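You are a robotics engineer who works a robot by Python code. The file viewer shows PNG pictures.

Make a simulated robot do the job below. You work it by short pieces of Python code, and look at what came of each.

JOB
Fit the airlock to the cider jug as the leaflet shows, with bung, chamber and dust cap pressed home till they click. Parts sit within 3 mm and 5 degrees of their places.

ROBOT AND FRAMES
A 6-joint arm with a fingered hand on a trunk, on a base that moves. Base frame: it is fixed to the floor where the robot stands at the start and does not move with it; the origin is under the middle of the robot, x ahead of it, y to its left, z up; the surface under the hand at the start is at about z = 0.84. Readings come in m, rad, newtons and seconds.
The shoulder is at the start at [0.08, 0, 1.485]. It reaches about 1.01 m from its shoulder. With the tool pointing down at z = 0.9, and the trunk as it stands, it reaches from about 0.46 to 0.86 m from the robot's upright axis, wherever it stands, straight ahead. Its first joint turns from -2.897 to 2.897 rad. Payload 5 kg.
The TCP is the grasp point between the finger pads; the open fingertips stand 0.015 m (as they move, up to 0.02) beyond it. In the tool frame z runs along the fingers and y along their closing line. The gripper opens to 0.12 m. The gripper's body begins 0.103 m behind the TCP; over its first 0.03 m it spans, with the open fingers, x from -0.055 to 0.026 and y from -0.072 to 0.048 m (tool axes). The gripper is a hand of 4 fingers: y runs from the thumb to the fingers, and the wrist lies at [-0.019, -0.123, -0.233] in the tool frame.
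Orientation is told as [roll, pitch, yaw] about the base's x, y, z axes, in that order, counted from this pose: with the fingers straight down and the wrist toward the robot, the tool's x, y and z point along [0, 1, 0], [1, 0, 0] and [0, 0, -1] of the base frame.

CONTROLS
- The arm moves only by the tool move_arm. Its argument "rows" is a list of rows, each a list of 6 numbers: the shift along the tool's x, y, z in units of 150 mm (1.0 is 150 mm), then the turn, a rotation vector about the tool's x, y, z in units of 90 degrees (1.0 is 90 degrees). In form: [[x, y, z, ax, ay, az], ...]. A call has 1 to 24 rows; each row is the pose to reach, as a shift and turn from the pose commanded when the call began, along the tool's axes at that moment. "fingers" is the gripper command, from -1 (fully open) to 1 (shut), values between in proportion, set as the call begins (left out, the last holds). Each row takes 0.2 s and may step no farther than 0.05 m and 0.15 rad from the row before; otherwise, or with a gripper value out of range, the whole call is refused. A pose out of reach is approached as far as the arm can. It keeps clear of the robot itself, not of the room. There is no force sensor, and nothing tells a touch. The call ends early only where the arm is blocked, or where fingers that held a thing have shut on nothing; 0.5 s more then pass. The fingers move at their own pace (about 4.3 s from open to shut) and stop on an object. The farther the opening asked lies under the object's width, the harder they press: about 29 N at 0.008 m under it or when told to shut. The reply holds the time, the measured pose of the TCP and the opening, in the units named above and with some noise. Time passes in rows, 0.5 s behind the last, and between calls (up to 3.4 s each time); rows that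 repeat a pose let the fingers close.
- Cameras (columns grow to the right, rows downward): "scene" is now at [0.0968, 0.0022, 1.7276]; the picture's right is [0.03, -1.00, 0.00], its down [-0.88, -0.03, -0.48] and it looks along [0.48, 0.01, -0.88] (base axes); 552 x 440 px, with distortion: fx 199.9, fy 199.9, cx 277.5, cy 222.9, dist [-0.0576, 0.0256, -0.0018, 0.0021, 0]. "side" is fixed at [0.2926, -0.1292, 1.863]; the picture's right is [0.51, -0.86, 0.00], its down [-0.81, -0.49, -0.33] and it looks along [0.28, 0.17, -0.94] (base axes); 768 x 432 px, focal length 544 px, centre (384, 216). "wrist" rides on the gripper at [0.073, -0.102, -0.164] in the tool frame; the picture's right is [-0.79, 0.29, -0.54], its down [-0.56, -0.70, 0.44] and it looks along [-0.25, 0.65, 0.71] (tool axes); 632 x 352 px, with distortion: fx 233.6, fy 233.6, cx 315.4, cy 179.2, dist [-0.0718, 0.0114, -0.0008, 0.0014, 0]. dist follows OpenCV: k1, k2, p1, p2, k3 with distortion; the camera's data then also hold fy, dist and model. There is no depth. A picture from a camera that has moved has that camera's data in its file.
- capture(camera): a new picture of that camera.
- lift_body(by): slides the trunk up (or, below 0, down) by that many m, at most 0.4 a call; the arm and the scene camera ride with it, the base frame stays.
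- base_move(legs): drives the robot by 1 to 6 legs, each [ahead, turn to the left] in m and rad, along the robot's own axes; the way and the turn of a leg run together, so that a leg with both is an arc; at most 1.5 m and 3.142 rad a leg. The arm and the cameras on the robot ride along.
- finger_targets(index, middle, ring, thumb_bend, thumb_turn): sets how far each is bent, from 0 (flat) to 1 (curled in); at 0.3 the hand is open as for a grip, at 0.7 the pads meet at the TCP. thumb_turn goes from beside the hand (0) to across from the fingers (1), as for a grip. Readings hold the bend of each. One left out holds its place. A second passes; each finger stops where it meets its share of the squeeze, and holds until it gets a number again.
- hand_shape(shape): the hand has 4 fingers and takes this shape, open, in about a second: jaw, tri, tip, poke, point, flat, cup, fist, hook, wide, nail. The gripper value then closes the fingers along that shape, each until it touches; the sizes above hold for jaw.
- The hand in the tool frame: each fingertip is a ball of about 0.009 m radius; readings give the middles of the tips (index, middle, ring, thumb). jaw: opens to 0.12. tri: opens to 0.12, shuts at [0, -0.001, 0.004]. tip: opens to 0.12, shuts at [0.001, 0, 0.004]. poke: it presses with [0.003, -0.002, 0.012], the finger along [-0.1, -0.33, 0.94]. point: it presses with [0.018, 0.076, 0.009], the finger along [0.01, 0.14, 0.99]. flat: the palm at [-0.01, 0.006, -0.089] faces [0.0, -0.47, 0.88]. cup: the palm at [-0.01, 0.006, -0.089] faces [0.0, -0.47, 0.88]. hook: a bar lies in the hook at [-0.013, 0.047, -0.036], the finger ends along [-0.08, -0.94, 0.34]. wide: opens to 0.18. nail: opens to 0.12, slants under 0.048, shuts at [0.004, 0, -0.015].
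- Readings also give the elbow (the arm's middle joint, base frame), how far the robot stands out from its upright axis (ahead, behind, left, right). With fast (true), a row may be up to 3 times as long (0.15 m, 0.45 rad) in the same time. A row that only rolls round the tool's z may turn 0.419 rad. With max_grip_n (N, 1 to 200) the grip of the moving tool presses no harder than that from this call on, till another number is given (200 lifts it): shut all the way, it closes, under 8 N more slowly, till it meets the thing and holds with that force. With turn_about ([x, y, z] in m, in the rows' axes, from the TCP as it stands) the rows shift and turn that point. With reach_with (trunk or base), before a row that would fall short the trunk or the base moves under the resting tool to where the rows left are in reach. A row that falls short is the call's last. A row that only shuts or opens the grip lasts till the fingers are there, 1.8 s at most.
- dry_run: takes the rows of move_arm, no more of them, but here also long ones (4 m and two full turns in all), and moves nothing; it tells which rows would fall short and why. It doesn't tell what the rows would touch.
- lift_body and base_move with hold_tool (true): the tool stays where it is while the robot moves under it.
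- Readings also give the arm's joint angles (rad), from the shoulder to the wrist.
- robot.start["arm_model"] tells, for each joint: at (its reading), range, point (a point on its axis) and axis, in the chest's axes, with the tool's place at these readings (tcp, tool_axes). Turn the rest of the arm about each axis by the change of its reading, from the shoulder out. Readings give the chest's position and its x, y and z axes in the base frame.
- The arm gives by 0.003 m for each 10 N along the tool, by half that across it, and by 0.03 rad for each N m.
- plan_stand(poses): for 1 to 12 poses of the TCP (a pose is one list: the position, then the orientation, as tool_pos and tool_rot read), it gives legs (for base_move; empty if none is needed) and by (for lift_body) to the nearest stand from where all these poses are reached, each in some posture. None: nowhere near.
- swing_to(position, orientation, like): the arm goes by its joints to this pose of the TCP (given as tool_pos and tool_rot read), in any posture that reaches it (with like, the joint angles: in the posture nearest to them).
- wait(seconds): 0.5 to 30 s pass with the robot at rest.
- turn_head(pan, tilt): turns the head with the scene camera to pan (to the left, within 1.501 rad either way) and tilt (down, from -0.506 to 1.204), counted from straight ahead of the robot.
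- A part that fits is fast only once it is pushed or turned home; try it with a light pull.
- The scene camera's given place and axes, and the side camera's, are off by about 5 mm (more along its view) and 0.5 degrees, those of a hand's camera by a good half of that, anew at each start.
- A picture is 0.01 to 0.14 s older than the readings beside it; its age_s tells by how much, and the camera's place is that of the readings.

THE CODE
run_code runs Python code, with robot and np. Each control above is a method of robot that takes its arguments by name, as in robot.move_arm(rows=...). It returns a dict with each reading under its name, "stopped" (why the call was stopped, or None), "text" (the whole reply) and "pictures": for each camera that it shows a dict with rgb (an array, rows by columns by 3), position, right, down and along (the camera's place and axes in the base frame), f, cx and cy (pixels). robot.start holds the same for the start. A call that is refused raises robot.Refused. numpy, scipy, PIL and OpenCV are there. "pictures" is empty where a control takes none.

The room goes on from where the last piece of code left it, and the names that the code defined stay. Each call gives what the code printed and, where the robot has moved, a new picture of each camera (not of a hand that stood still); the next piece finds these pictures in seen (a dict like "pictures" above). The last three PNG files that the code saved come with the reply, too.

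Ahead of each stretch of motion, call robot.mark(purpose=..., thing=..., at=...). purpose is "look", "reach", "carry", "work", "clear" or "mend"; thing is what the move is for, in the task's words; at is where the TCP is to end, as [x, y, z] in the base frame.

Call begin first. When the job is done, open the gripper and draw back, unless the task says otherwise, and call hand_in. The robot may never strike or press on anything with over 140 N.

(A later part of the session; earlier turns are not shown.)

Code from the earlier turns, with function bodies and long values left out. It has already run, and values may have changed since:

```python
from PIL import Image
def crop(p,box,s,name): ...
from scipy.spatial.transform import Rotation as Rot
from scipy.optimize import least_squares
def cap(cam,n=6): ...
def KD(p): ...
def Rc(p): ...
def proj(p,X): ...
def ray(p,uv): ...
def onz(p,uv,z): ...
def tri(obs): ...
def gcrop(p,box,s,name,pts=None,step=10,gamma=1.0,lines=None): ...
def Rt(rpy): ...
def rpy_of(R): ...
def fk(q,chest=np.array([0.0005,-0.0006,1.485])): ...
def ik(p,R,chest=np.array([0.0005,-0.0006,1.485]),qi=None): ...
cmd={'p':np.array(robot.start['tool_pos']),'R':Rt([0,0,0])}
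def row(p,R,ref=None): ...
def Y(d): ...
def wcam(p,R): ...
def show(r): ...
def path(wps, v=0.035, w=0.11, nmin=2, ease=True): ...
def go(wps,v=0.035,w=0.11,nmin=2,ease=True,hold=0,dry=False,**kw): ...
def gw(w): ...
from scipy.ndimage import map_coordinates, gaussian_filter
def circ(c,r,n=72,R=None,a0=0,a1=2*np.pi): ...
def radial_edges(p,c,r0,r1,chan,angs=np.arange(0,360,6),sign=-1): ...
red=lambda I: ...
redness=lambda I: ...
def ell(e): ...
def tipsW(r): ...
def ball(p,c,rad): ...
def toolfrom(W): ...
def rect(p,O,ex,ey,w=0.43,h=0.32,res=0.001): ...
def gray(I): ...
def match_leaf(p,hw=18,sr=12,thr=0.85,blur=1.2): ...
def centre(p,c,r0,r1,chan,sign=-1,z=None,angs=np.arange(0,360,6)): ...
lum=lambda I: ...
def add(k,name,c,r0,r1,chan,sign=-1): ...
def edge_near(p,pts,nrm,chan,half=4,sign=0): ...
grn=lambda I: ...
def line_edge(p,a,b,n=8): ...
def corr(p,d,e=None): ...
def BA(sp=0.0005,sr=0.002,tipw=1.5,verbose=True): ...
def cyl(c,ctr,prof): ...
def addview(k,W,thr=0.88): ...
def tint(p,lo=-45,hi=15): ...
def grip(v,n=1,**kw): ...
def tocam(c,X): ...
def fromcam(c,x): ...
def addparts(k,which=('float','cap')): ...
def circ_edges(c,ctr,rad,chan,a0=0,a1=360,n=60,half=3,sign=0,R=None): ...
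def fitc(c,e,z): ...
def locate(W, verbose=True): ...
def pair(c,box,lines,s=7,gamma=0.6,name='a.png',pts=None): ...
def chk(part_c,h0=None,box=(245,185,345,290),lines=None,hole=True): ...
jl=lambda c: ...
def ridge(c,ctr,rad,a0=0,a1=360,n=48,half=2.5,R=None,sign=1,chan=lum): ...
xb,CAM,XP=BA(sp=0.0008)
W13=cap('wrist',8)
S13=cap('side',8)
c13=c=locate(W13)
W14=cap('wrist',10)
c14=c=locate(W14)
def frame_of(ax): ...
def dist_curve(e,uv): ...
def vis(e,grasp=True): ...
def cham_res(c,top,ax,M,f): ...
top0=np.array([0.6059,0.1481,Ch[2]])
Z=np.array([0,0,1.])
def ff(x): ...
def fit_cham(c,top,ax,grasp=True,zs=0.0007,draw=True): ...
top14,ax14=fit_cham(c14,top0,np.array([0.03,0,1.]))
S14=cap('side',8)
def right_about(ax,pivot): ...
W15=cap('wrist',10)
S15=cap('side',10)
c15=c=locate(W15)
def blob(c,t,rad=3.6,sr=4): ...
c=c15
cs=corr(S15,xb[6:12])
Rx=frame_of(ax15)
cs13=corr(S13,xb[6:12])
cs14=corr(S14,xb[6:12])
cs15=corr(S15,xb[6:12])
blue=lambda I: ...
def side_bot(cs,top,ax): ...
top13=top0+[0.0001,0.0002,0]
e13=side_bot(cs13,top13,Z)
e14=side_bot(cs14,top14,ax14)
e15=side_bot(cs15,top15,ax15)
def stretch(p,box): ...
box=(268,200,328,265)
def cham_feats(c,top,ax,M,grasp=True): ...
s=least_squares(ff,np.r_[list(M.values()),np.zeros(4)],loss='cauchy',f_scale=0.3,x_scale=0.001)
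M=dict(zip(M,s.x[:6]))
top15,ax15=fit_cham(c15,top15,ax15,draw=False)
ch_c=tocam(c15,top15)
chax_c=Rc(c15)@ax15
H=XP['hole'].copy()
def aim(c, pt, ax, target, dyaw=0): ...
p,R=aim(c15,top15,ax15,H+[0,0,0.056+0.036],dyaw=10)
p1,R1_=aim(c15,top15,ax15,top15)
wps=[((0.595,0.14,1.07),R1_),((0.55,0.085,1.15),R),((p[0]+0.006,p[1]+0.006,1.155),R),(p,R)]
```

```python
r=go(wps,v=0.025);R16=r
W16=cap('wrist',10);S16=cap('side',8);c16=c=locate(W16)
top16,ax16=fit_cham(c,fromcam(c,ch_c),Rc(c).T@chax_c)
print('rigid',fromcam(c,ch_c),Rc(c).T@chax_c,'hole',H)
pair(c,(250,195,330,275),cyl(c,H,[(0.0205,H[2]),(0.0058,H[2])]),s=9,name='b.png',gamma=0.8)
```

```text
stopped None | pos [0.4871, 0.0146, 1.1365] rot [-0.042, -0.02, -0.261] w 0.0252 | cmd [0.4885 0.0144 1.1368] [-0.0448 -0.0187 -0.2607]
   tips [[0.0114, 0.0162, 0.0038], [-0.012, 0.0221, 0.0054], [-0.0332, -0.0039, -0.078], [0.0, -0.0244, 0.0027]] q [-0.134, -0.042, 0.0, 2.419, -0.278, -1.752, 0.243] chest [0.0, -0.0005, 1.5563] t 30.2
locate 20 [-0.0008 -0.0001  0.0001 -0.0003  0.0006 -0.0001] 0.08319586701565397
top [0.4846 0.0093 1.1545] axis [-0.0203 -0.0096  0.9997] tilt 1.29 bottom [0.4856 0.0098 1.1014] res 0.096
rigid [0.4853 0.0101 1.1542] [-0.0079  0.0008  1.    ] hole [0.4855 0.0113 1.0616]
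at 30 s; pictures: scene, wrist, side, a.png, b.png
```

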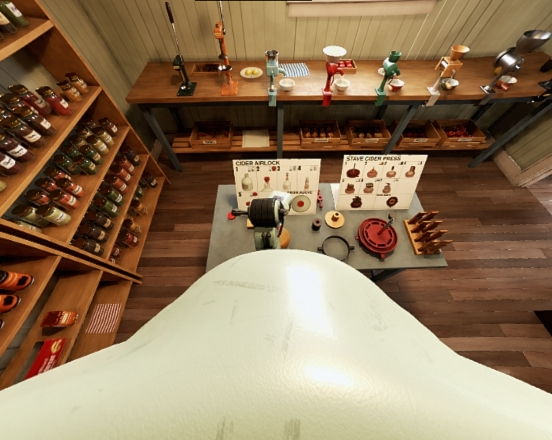

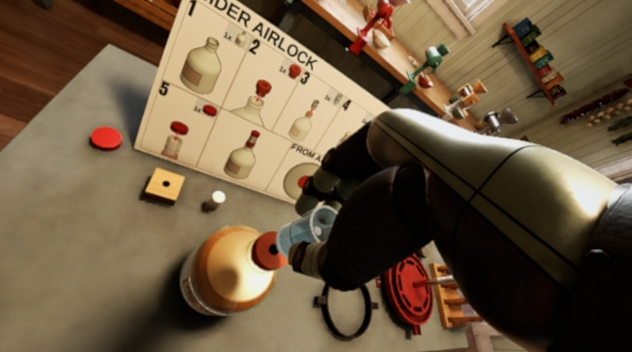

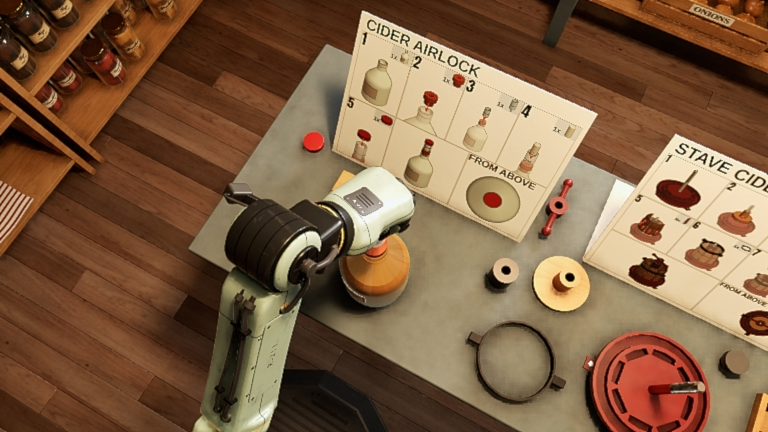

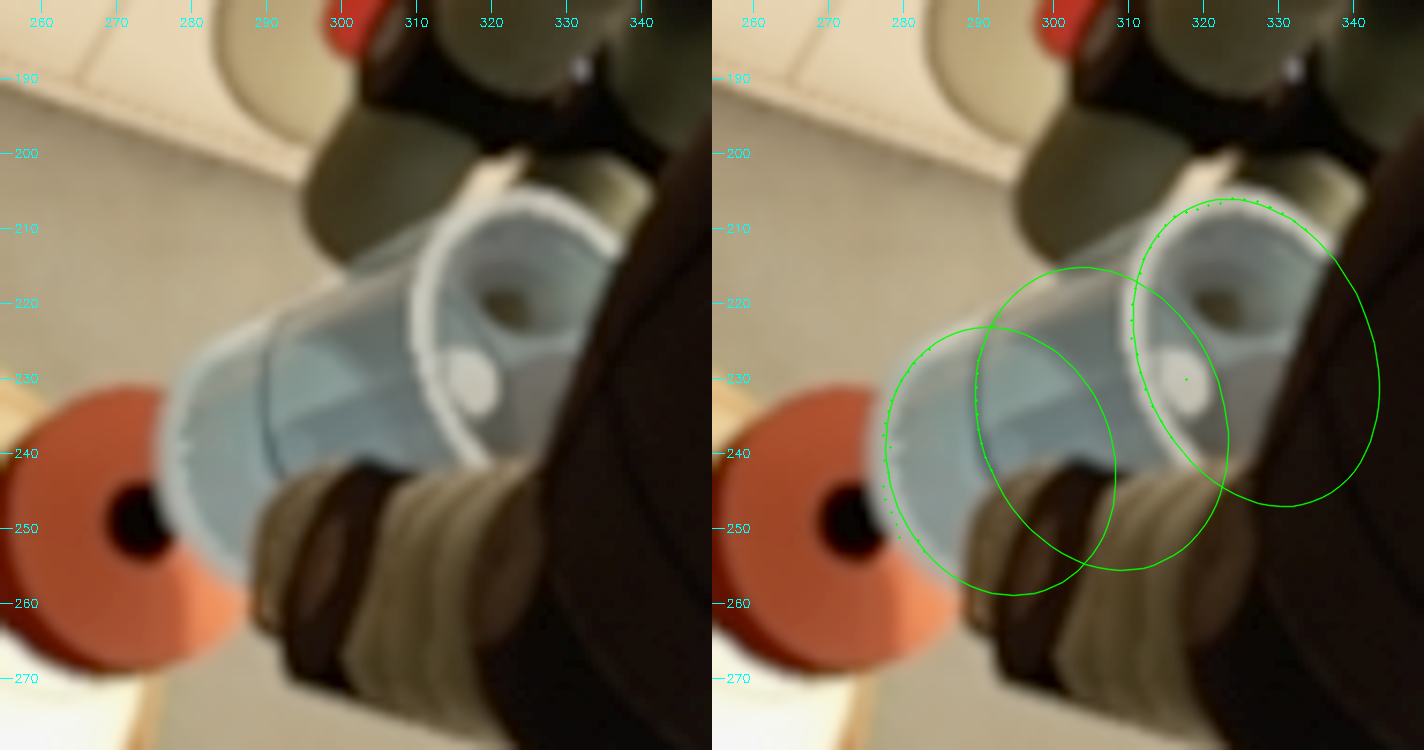

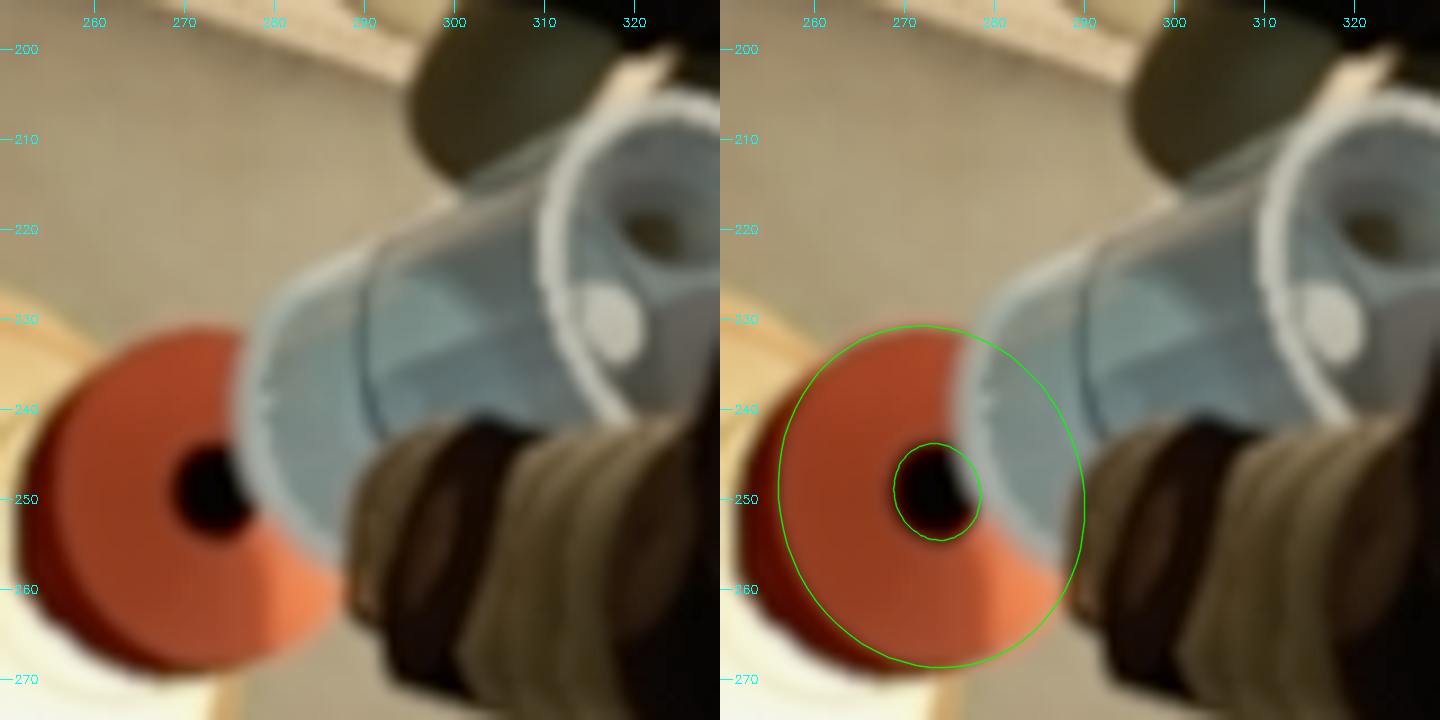

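```python
ch_c=tocam(c16,top16);chax_c=Rc(c16)@ax16
tip=top16-ax16*0.076+[-0.0003,0.0004,0]
p,R=aim(c16,tip,ax16,np.r_[H[:2],tip[2]-0.006])
r=go([(p,R),(p+[0,0,-0.010],R)],v=0.005);R17=r
W17=cap('wrist',10);S17=cap('side',8);c17=c=locate(W17)
top17,ax17=fit_cham(c,fromcam(c,ch_c),Rc(c).T@chax_c)
print('tip',top17-ax17*0.076,'rigid',fromcam(c,ch_c),Rc(c).T@chax_c,'hole',H)
pair(c,(250,195,330,275),cyl(c,H,[(0.0205,H[2]),(0.0058,H[2])]),s=9,name='b.png',gamma=0.8)
cs=corr(S17,xb[6:12]);Rx=frame_of(ax17)
pair(cs,(350,220,400,270),[proj(cs,circ(top17-ax17*0.055,0.018,R=Rx))]+cyl(cs,H,[(0.0205,H[2])]),s=14,name='c.png',gamma=0.8)
```

```text
stopped None | pos [0.4877, 0.016, 1.1201] rot [-0.056, 0.004, -0.261] w 0.0252 | cmd [0.4894 0.0158 1.1207] [-0.0593 -0.0015 -0.2605]
   tips [[0.0114, 0.0162, 0.0038], [-0.012, 0.0221, 0.0054], [-0.0332, -0.0039, -0.078], [0.0, -0.0244, 0.0027]] q [-0.145, -0.049, 0.0, 2.379, -0.288, -1.735, 0.251] chest [0.0004, -0.0005, 1.5563] t 31.6
locate 19 [-0.0002  0.      0.0001 -0.0011 -0.0006  0.0015] 0.07449235563384903
top [0.4853 0.0112 1.1391] axis [ 0.0083 -0.0042  1.    ] tilt 0.54 bottom [0.4849 0.0114 1.0859] res 0.177
tip [0.4847 0.0115 1.0631] rigid [0.4855 0.011  1.1388] [0.0045 0.0005 1.    ] hole [0.4855 0.0113 1.0616]
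at 32 s; pictures: scene, wrist, side, a.png, b.png, c.png
```

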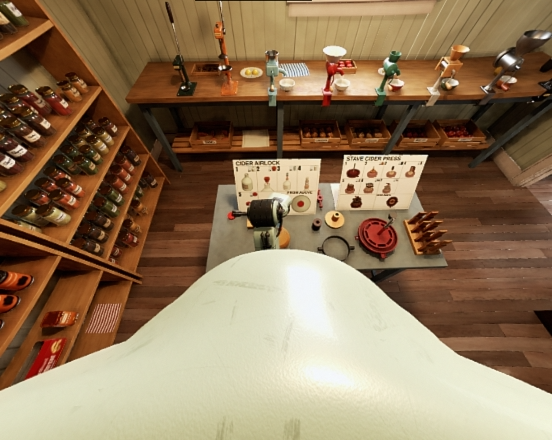

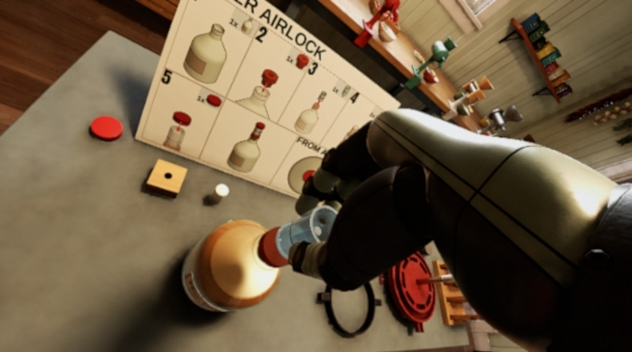

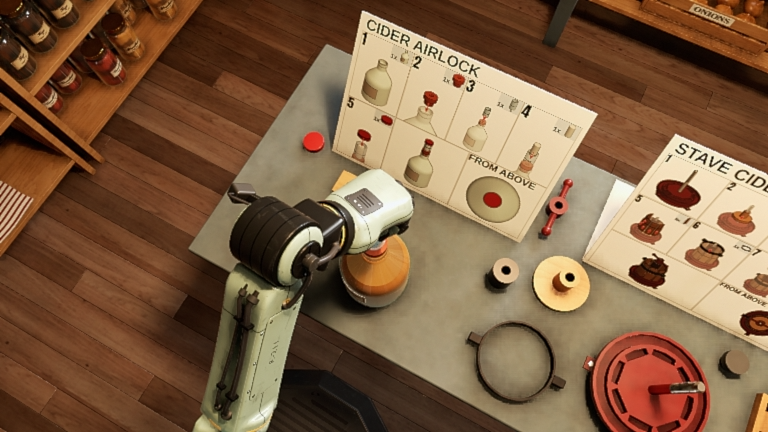

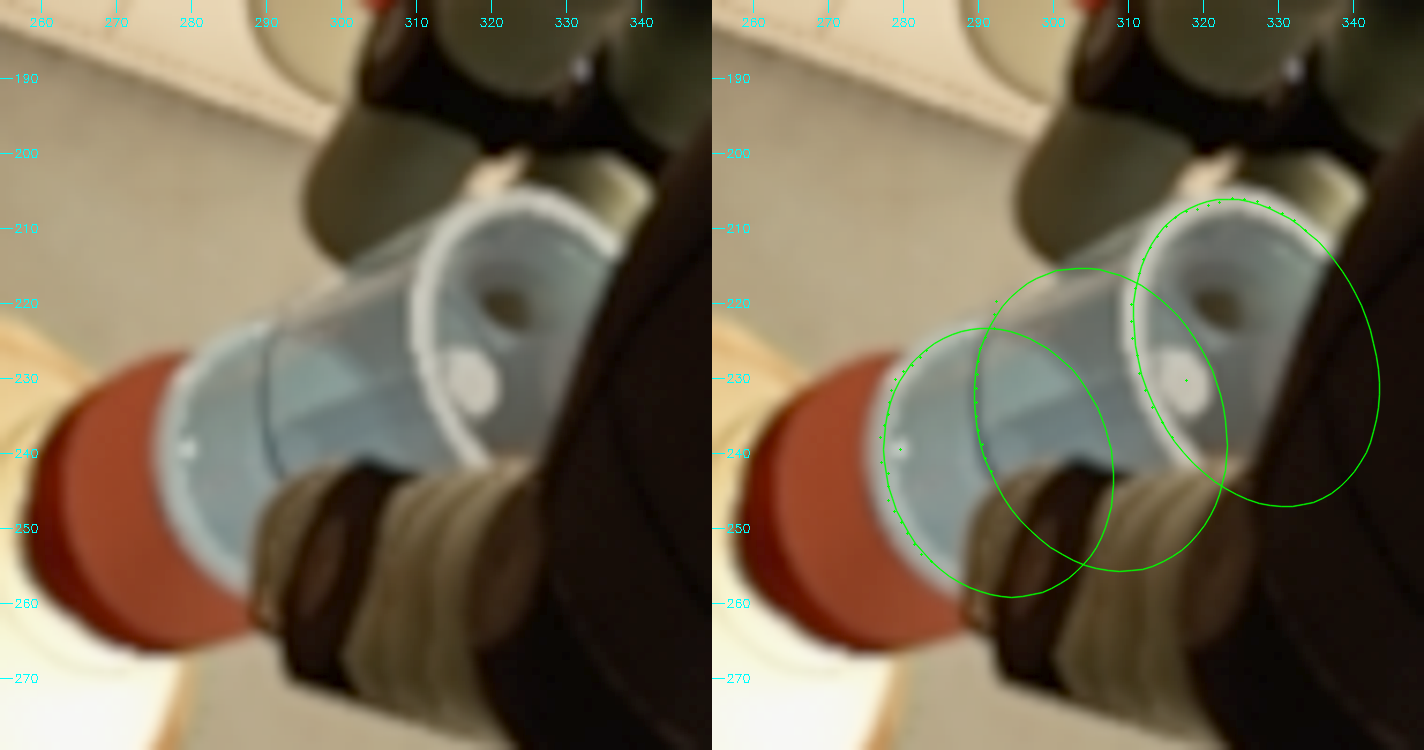

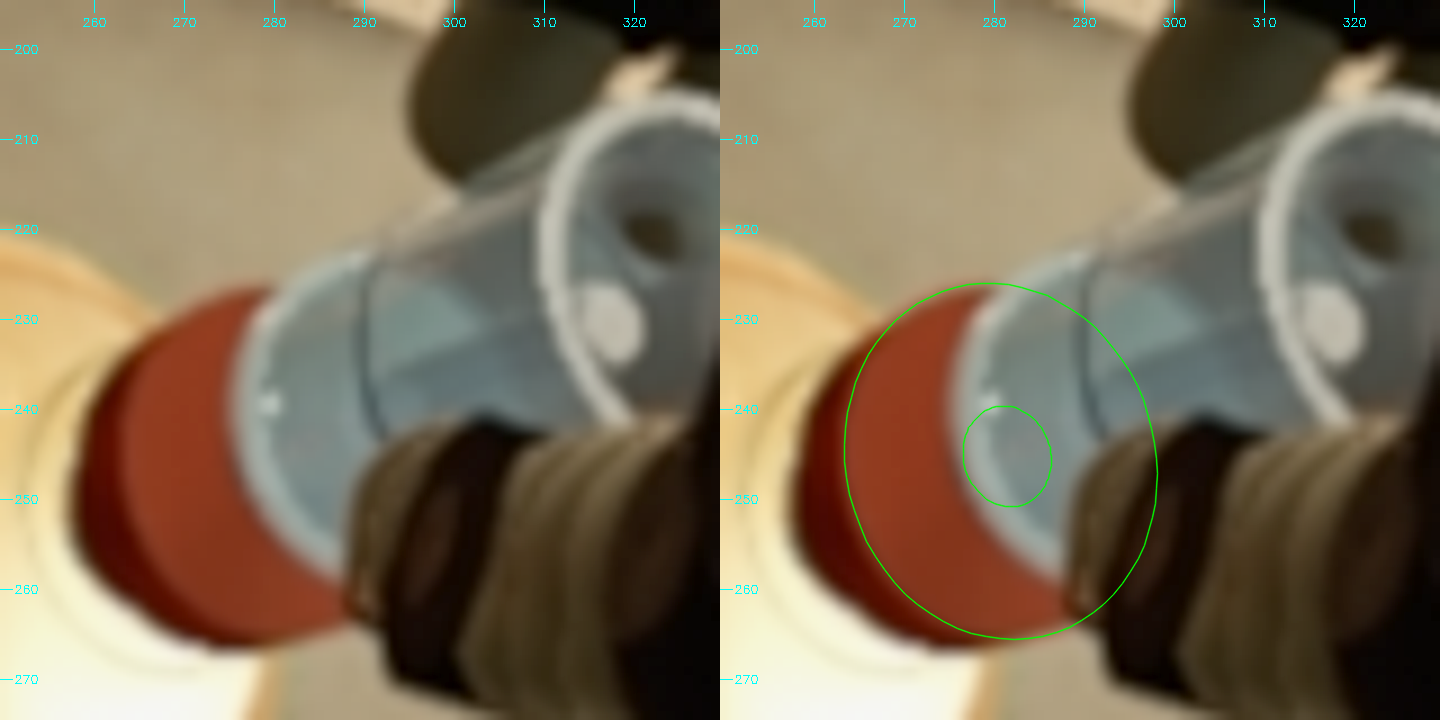

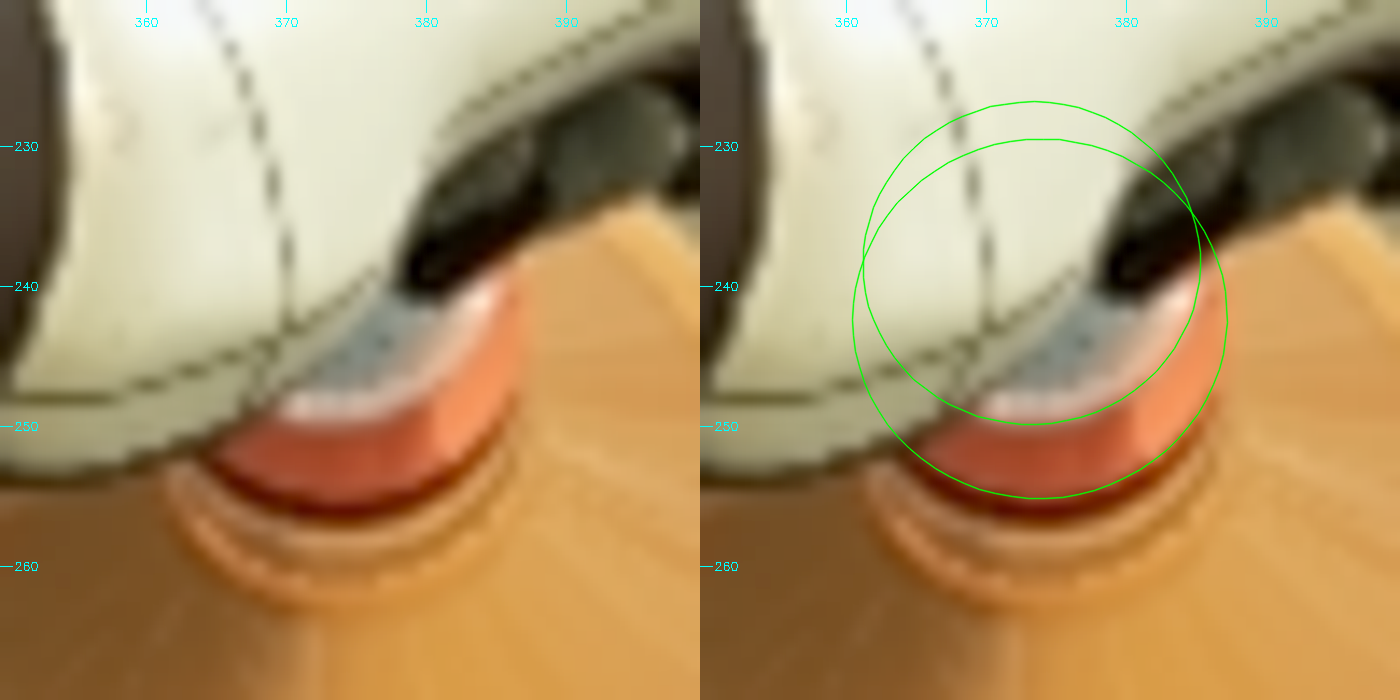

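```python
def chk_ch():
    W=cap('wrist',8);S=cap('side',6);c=locate(W);a,Bm=toolfrom(W)
    print('settled',a,rpy_of(Bm),'minus cmd',(a-cmd['p'])*1000)
    top,ax=fit_cham(c,fromcam(c,ch_c),Rc(c).T@chax_c,draw=False)
    print('rigid',fromcam(c,ch_c),Rc(c).T@chax_c,'tube px',blob(c,proj(c,top-ax*M['ht'])[0]))
    Rx=frame_of(ax)
    pair(c,(255,190,345,275),cyl(c,H,[(0.0205,H[2])])+[proj(c,circ(top-ax*h,r_,R=Rx)) for h,r_ in((0,M['rr']),(M['hb'],M['rb']))],s=8,name='a.png',gamma=0.8)
    cs=corr(S,xb[6:12])
    pair(cs,(350,220,400,270),[proj(cs,circ(top-ax*0.055,0.018,R=Rx))]+cyl(cs,H,[(0.0205,H[2])]),s=12,name='b.png',gamma=0.8)
    return c,cs,top,ax
p=cmd['p']+[0.0004,0,0]
r=go([(p+[0,0,-0.002],cmd['R']),(p+[0,0,-0.011],cmd['R'])],v=0.003)
K18=chk_ch()
```

```text
stopped None | pos [0.4906, 0.0151, 1.1091] rot [-0.061, 0.002, -0.261] w 0.0251 | cmd [0.4898 0.0158 1.1097] [-0.0593 -0.0015 -0.2605]
   tips [[0.0114, 0.0162, 0.0038], [-0.0121, 0.0217, 0.0045], [-0.0332, -0.0039, -0.078], [0.0, -0.0244, 0.0027]] q [-0.143, -0.065, 0.0, 2.358, -0.286, -1.698, 0.262] chest [0.0003, -0.0005, 1.5563] t 32.9
locate 19 [-0.0007 -0.0001 -0.0001 -0.0001  0.0023 -0.0005] 0.059174133286794627
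settled [0.4898 0.0147 1.1109] [-0.0595 -0.001  -0.2625] minus cmd [-0.0117 -1.1433  1.1823]
top [0.4863 0.0116 1.1286] axis [0.0096 0.003  0.9999] tilt 0.57 bottom [0.4858 0.0114 1.0754] res 0.111
rigid [0.4865 0.0111 1.1282] [0.0045 0.0006 1.    ] tube px [317.5244 230.2131]
at 33 s; pictures: scene, wrist, side, a.png, b.png
```

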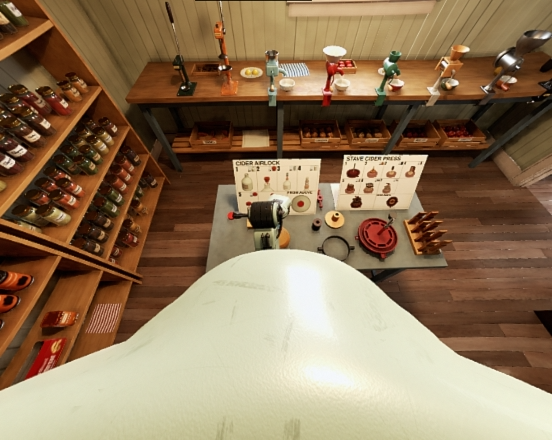

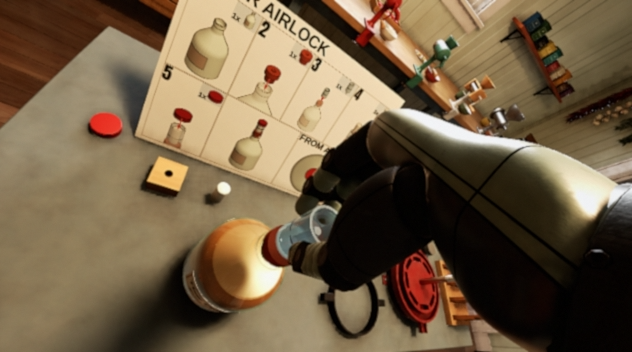

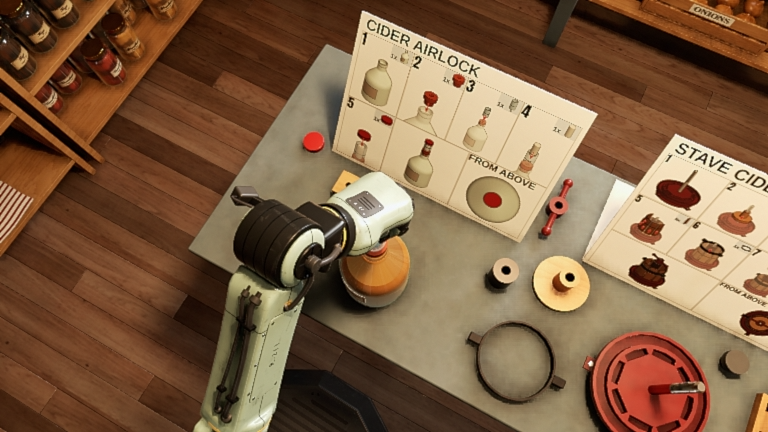

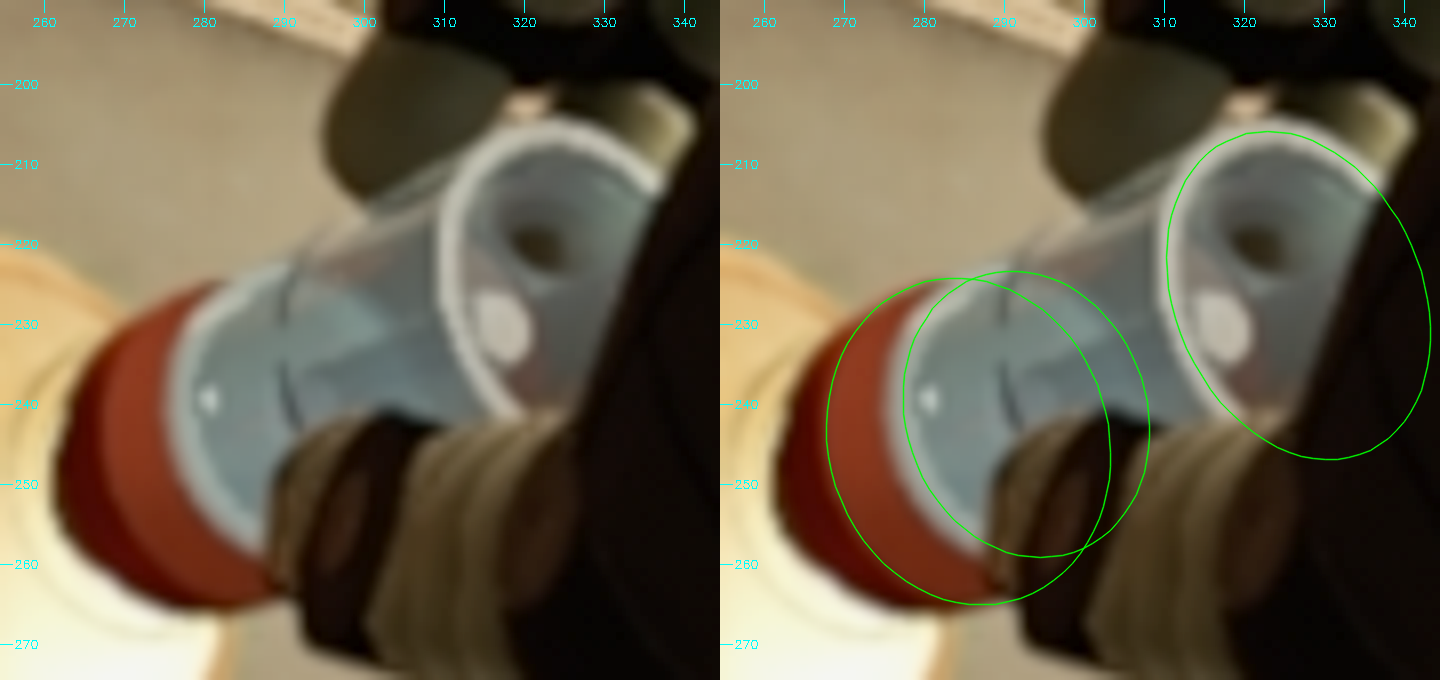

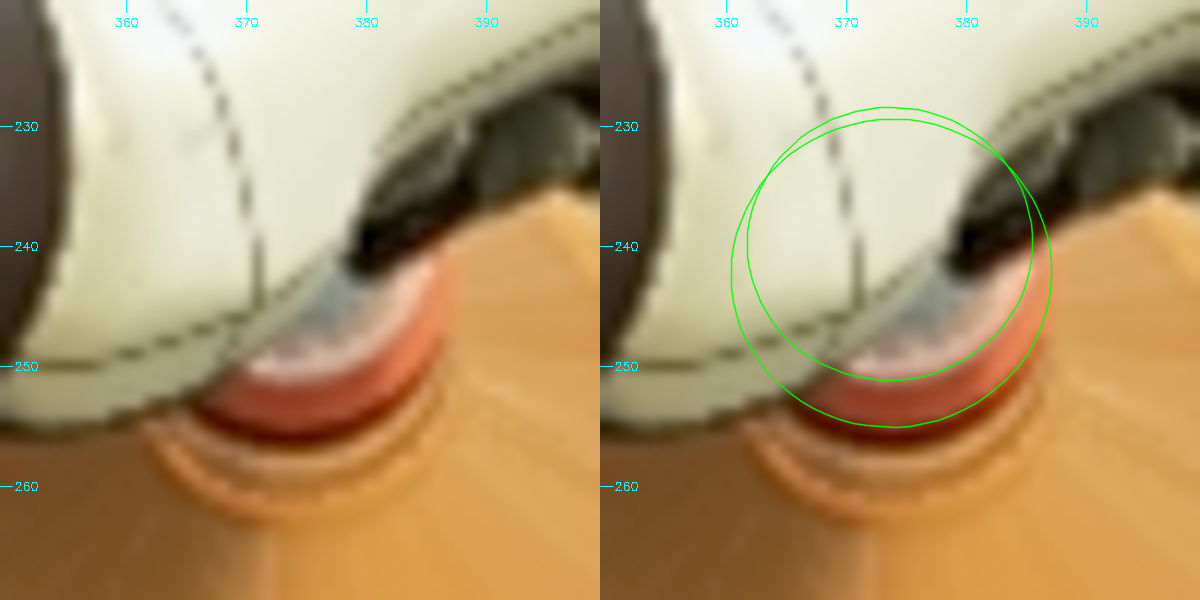

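```python
robot.mark(purpose='work',thing='chamber',at=[0.4896,0.0157,1.095])
r=go([(cmd['p']+[-0.0002,-0.0001,-0.015],cmd['R'])],v=0.0035)
K19=chk_ch()
```

```text
stopped None | pos [0.4891, 0.0156, 1.0995] rot [-0.058, -0.001, -0.262] w 0.0248 | cmd [0.4896 0.0157 1.0947] [-0.0593 -0.0015 -0.2605]
   tips [[0.0121, 0.0159, 0.0039], [-0.011, 0.0223, 0.0047], [-0.0328, -0.0046, -0.0781], [0.0, -0.0244, 0.0027]] q [-0.143, -0.086, 0.0, 2.337, -0.284, -1.655, 0.276] chest [-0.0012, -0.0011, 1.5574] t 34.4
locate 19 [ 0.     -0.0002  0.0001 -0.0019 -0.0011 -0.0003] 0.09027550134359794
settled [0.4877 0.0148 1.0984] [-0.0573 -0.0021 -0.2633] minus cmd [-1.9263 -0.9139  3.715 ]
top [0.4855 0.0112 1.1169] axis [0.0006 0.0072 1.    ] tilt 0.42 bottom [0.4855 0.0108 1.0637] res 0.111
rigid [0.4856 0.0109 1.1163] [-0.0006  0.0005  1.    ] tube px [318.092  230.3246]
at 34 s; pictures: scene, wrist, side, a.png, b.png
```

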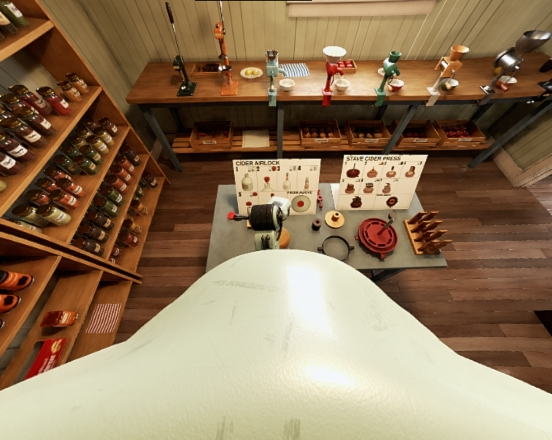

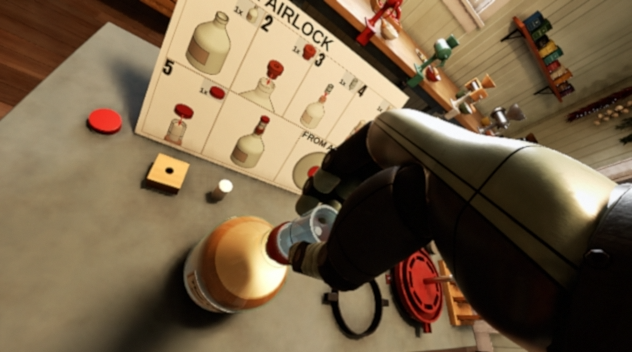

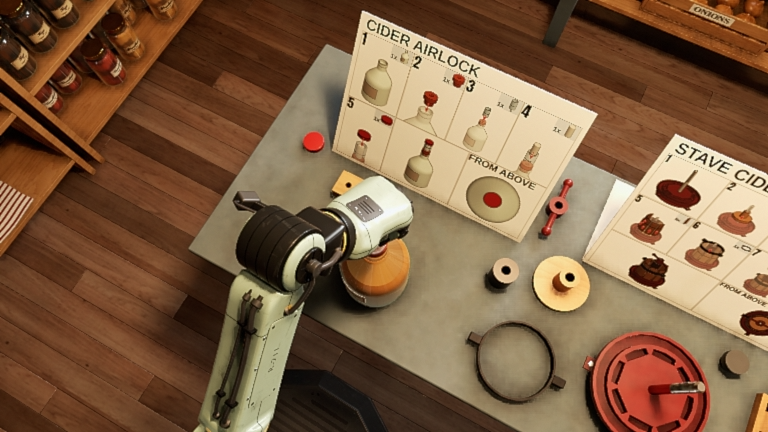

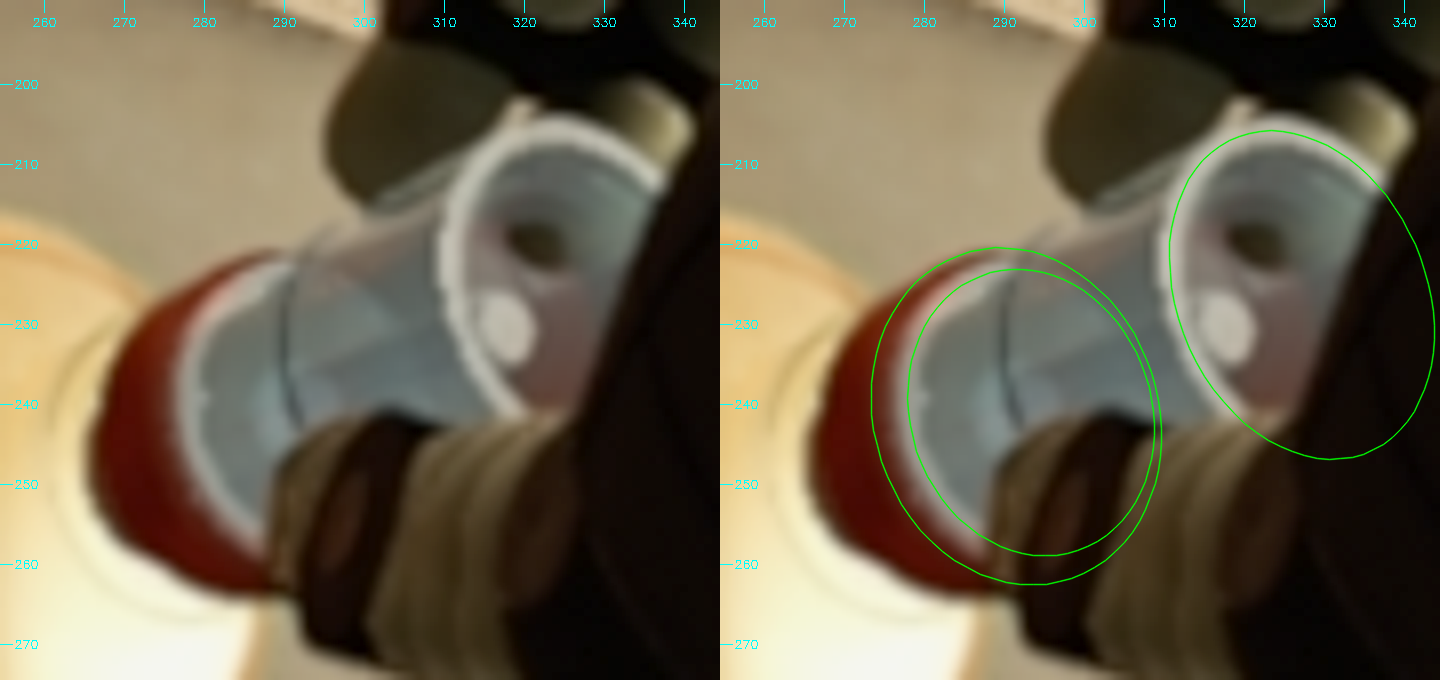

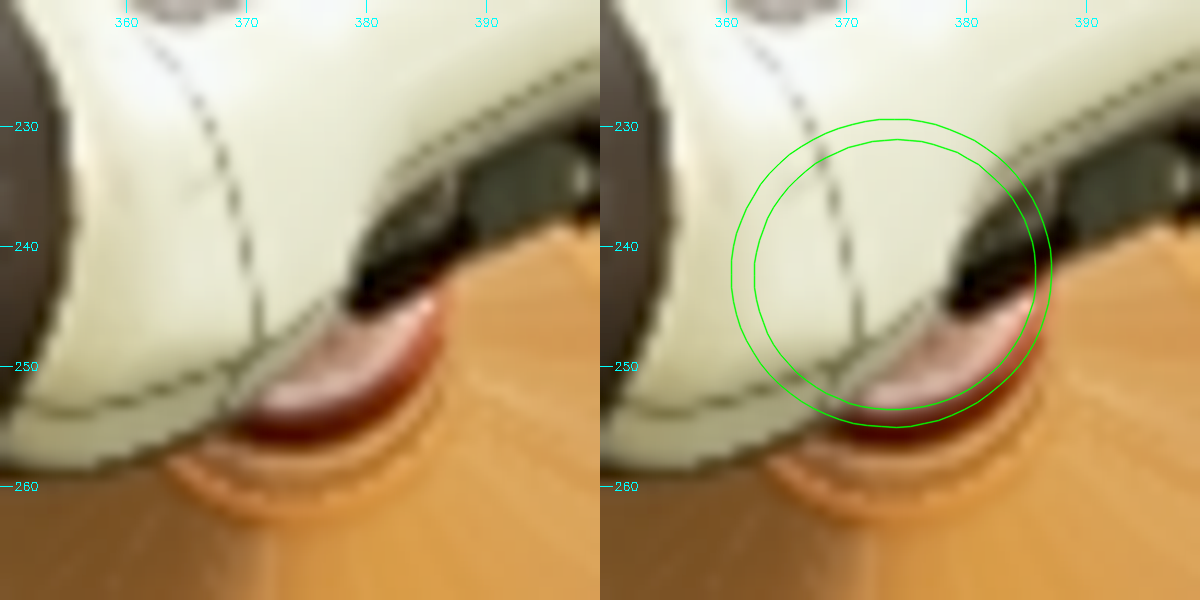

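```python
r=go([(cmd['p']+[0,0,-0.003],cmd['R'])],v=0.003)
K20=chk_ch()
robot.mark(purpose='work',thing='chamber',at=[0.4896,0.0157,1.1017])
r=go([(np.r_[cmd['p'][:2],1.1017],cmd['R'])],v=0.004)
K21=chk_ch()
box=(255,205,315,270)
Image.fromarray(np.hstack([gcrop(K[0],box,8,'c.png',gamma=0.8) for K in(K19,K20,K21)])).save('c.png')
```

```text
stopped None | pos [0.489, 0.0169, 1.0965] rot [-0.056, -0.003, -0.26] w 0.0248 | cmd [0.4896 0.0157 1.0917] [-0.0593 -0.0015 -0.2605]
   tips [[0.0121, 0.0159, 0.0039], [-0.0124, 0.0219, 0.005], [-0.0328, -0.0046, -0.0781], [0.0, -0.0244, 0.0027]] q [-0.145, -0.089, 0.0, 2.335, -0.284, -1.649, 0.276] chest [-0.0016, -0.0012, 1.5573] t 34.9
locate 19 [-0.0002 -0.0008  0.0001 -0.0022 -0.0006 -0.0021] 0.08096931775315545
settled [0.4881 0.0168 1.098 ] [-0.0571 -0.0044 -0.2615] minus cmd [-1.4855  1.0668  6.3215]
top [0.4857 0.0116 1.1167] axis [0.003  0.0055 1.    ] tilt 0.36 bottom [0.4855 0.0113 1.0635] res 0.126
rigid [0.4855 0.0121 1.116 ] [-0.0023  0.0013  1.    ] tube px [318.8484 230.2897]
stopped None | pos [0.4893, 0.0161, 1.0988] rot [-0.057, 0.001, -0.262] w 0.0233 | cmd [0.4896 0.0157 1.1017] [-0.0593 -0.0015 -0.2605]
   tips [[0.0121, 0.0159, 0.0039], [-0.0115, 0.022, 0.0043], [-0.0336, -0.0043, -0.0783], [0.0, -0.0244, 0.0027]] q [-0.145, -0.084, 0.0, 2.342, -0.284, -1.667, 0.272] chest [-0.0004, -0.0005, 1.5563] t 36.2
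locate 19 [-0.0004 -0.0002 -0.0001 -0.0018  0.0018  0.0002] 0.09920889478890162
settled [0.4886 0.0156 1.1003] [-0.0585  0.001  -0.2644] minus cmd [-0.9692 -0.1453 -1.4191]
top [0.4853 0.0121 1.1183] axis [0.0117 0.0027 0.9999] tilt 0.69 bottom [0.4846 0.012  1.0651] res 0.183
rigid [0.4858 0.0117 1.1178] [0.0055 0.0008 1.    ] tube px [317.6004 230.4879]
at 36 s; pictures: scene, wrist, side, a.png, b.png, c.png
```

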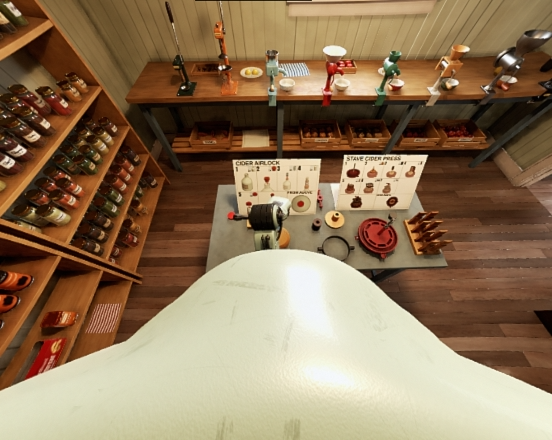

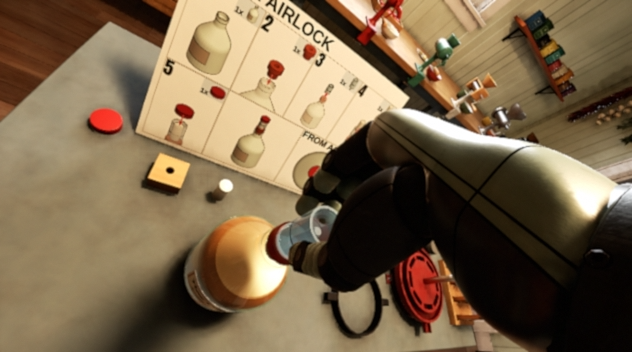

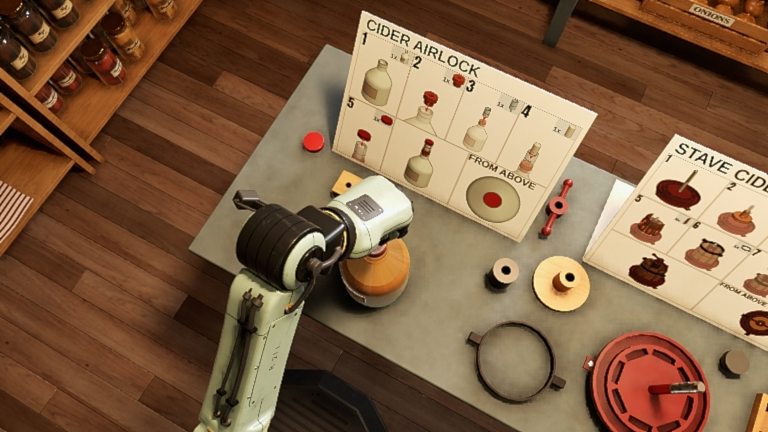

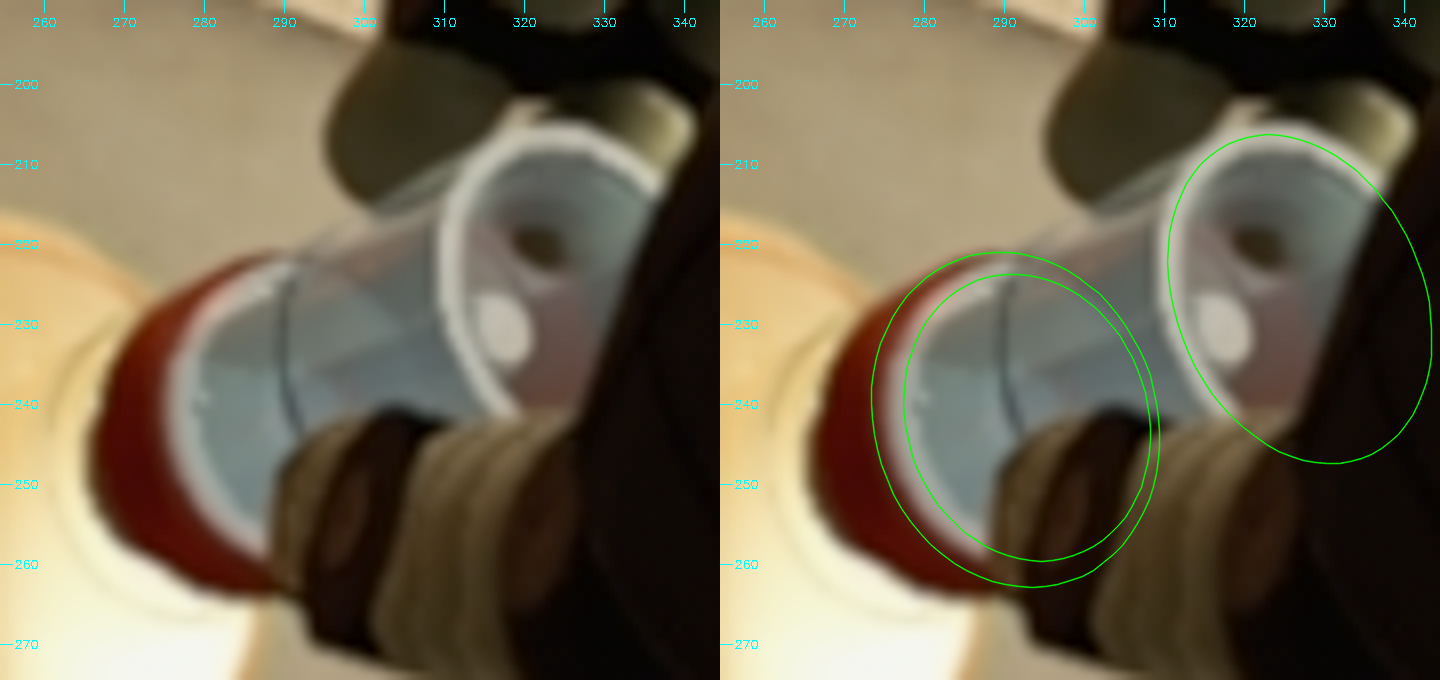

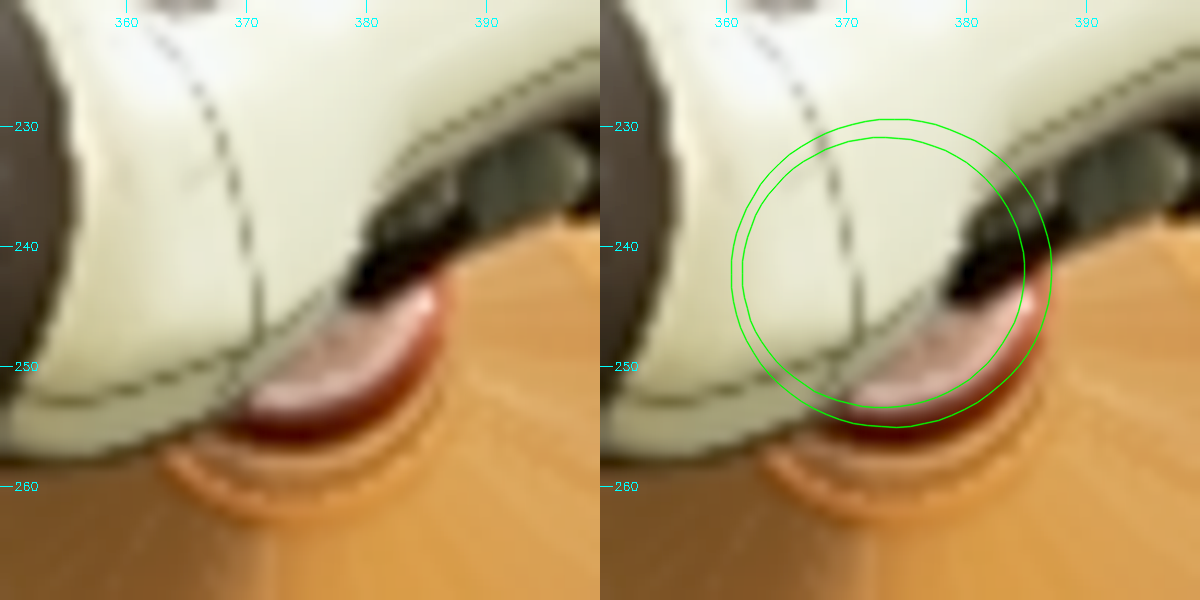

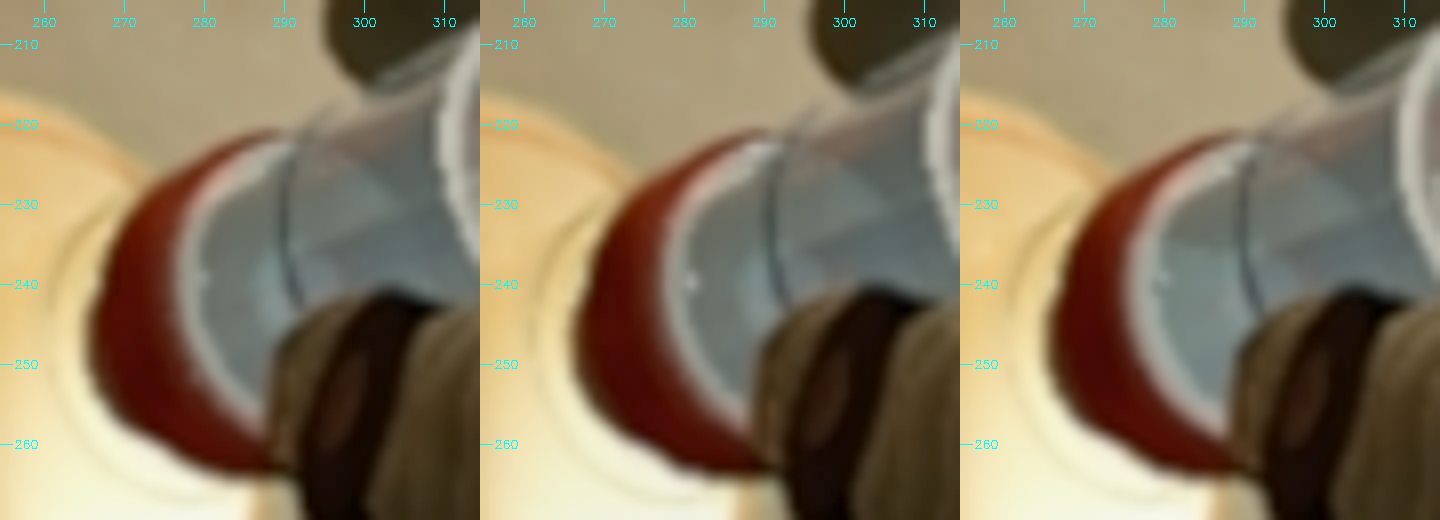

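```python
def rel(c):
    e,st=circ_edges(c,H-[0,0,0.013],0.0205,grn,n=90,half=2.5,sign=1);e=e[(e[:,0]<272)&(e[:,1]>228)&(e[:,1]<238)]
    I=c['rgbf'];rows=np.arange(240,252)
    eb,_=edge_near(c,np.c_[np.full(len(rows),266.),rows],np.tile([1.,0],(len(rows),1)),grn,4,-1)
    rows=np.arange(228,240);rr=np.arange(286,294,0.05)
    ln=np.mean([rr[np.argmax(gaussian_filter(map_coordinates(lum(I),[np.full(len(rr),v),rr],order=3).astype(float),14,order=2,mode='nearest'))] for v in rows])
    t=blob(c,(318,230.3))
    print('bung edge %.2f line %.2f tube %.2f | line-bung %.2f tube-bung %.2f'%(eb[:,0].mean(),ln,t[0],ln-eb[:,0].mean(),t[0]-eb[:,0].mean()))
for K in(K19,K20,K21): rel(K[0])
```

```text
bung edge 265.63 line 290.12 tube 318.06 | line-bung 24.48 tube-bung 52.42
bung edge 266.40 line 290.99 tube 318.89 | line-bung 24.59 tube-bung 52.50
bung edge 265.66 line 289.95 tube 317.61 | line-bung 24.29 tube-bung 51.94
at 36 s; pictures: none, as the robot has not moved
```

```python
r=go([(np.r_[cmd['p'][:2],1.1042],cmd['R'])],v=0.004)
K22=chk_ch();rel(K22[0])
Image.fromarray(np.hstack([gcrop(K[0],box,8,'c.png',gamma=0.8) for K in(K20,K21,K22)])).save('c.png')
```

```text
stopped None | pos [0.4904, 0.0157, 1.1048] rot [-0.057, 0.0, -0.262] w 0.0234 | cmd [0.4896 0.0157 1.1042] [-0.0593 -0.0015 -0.2605]
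   tips [[0.0121, 0.0159, 0.0039], [-0.012, 0.0228, 0.004], [-0.0336, -0.0043, -0.0783], [0.0, -0.0244, 0.0027]] q [-0.145, -0.075, 0.0, 2.349, -0.286, -1.679, 0.269] chest [-0.0009, -0.0003, 1.5565] t 37.0
locate 19 [-0.0001 -0.0002 -0.0004 -0.0001  0.0006 -0.0011] 0.060254613671801606
settled [0.4884 0.0155 1.1058] [-0.0593 -0.0011 -0.2624] minus cmd [-1.1796 -0.2153  1.5631]
top [0.4862 0.012  1.1234] axis [0.0184 0.0118 0.9998] tilt 1.25 bottom [0.4852 0.0113 1.0702] res 0.111
rigid [0.4859 0.0118 1.1229] [0.0025 0.0004 1.    ] tube px [318.2055 230.1167]
bung edge 264.19 line 290.37 tube 318.23 | line-bung 26.18 tube-bung 54.04
at 37 s; pictures: scene, wrist, side, a.png, b.png, c.png
```

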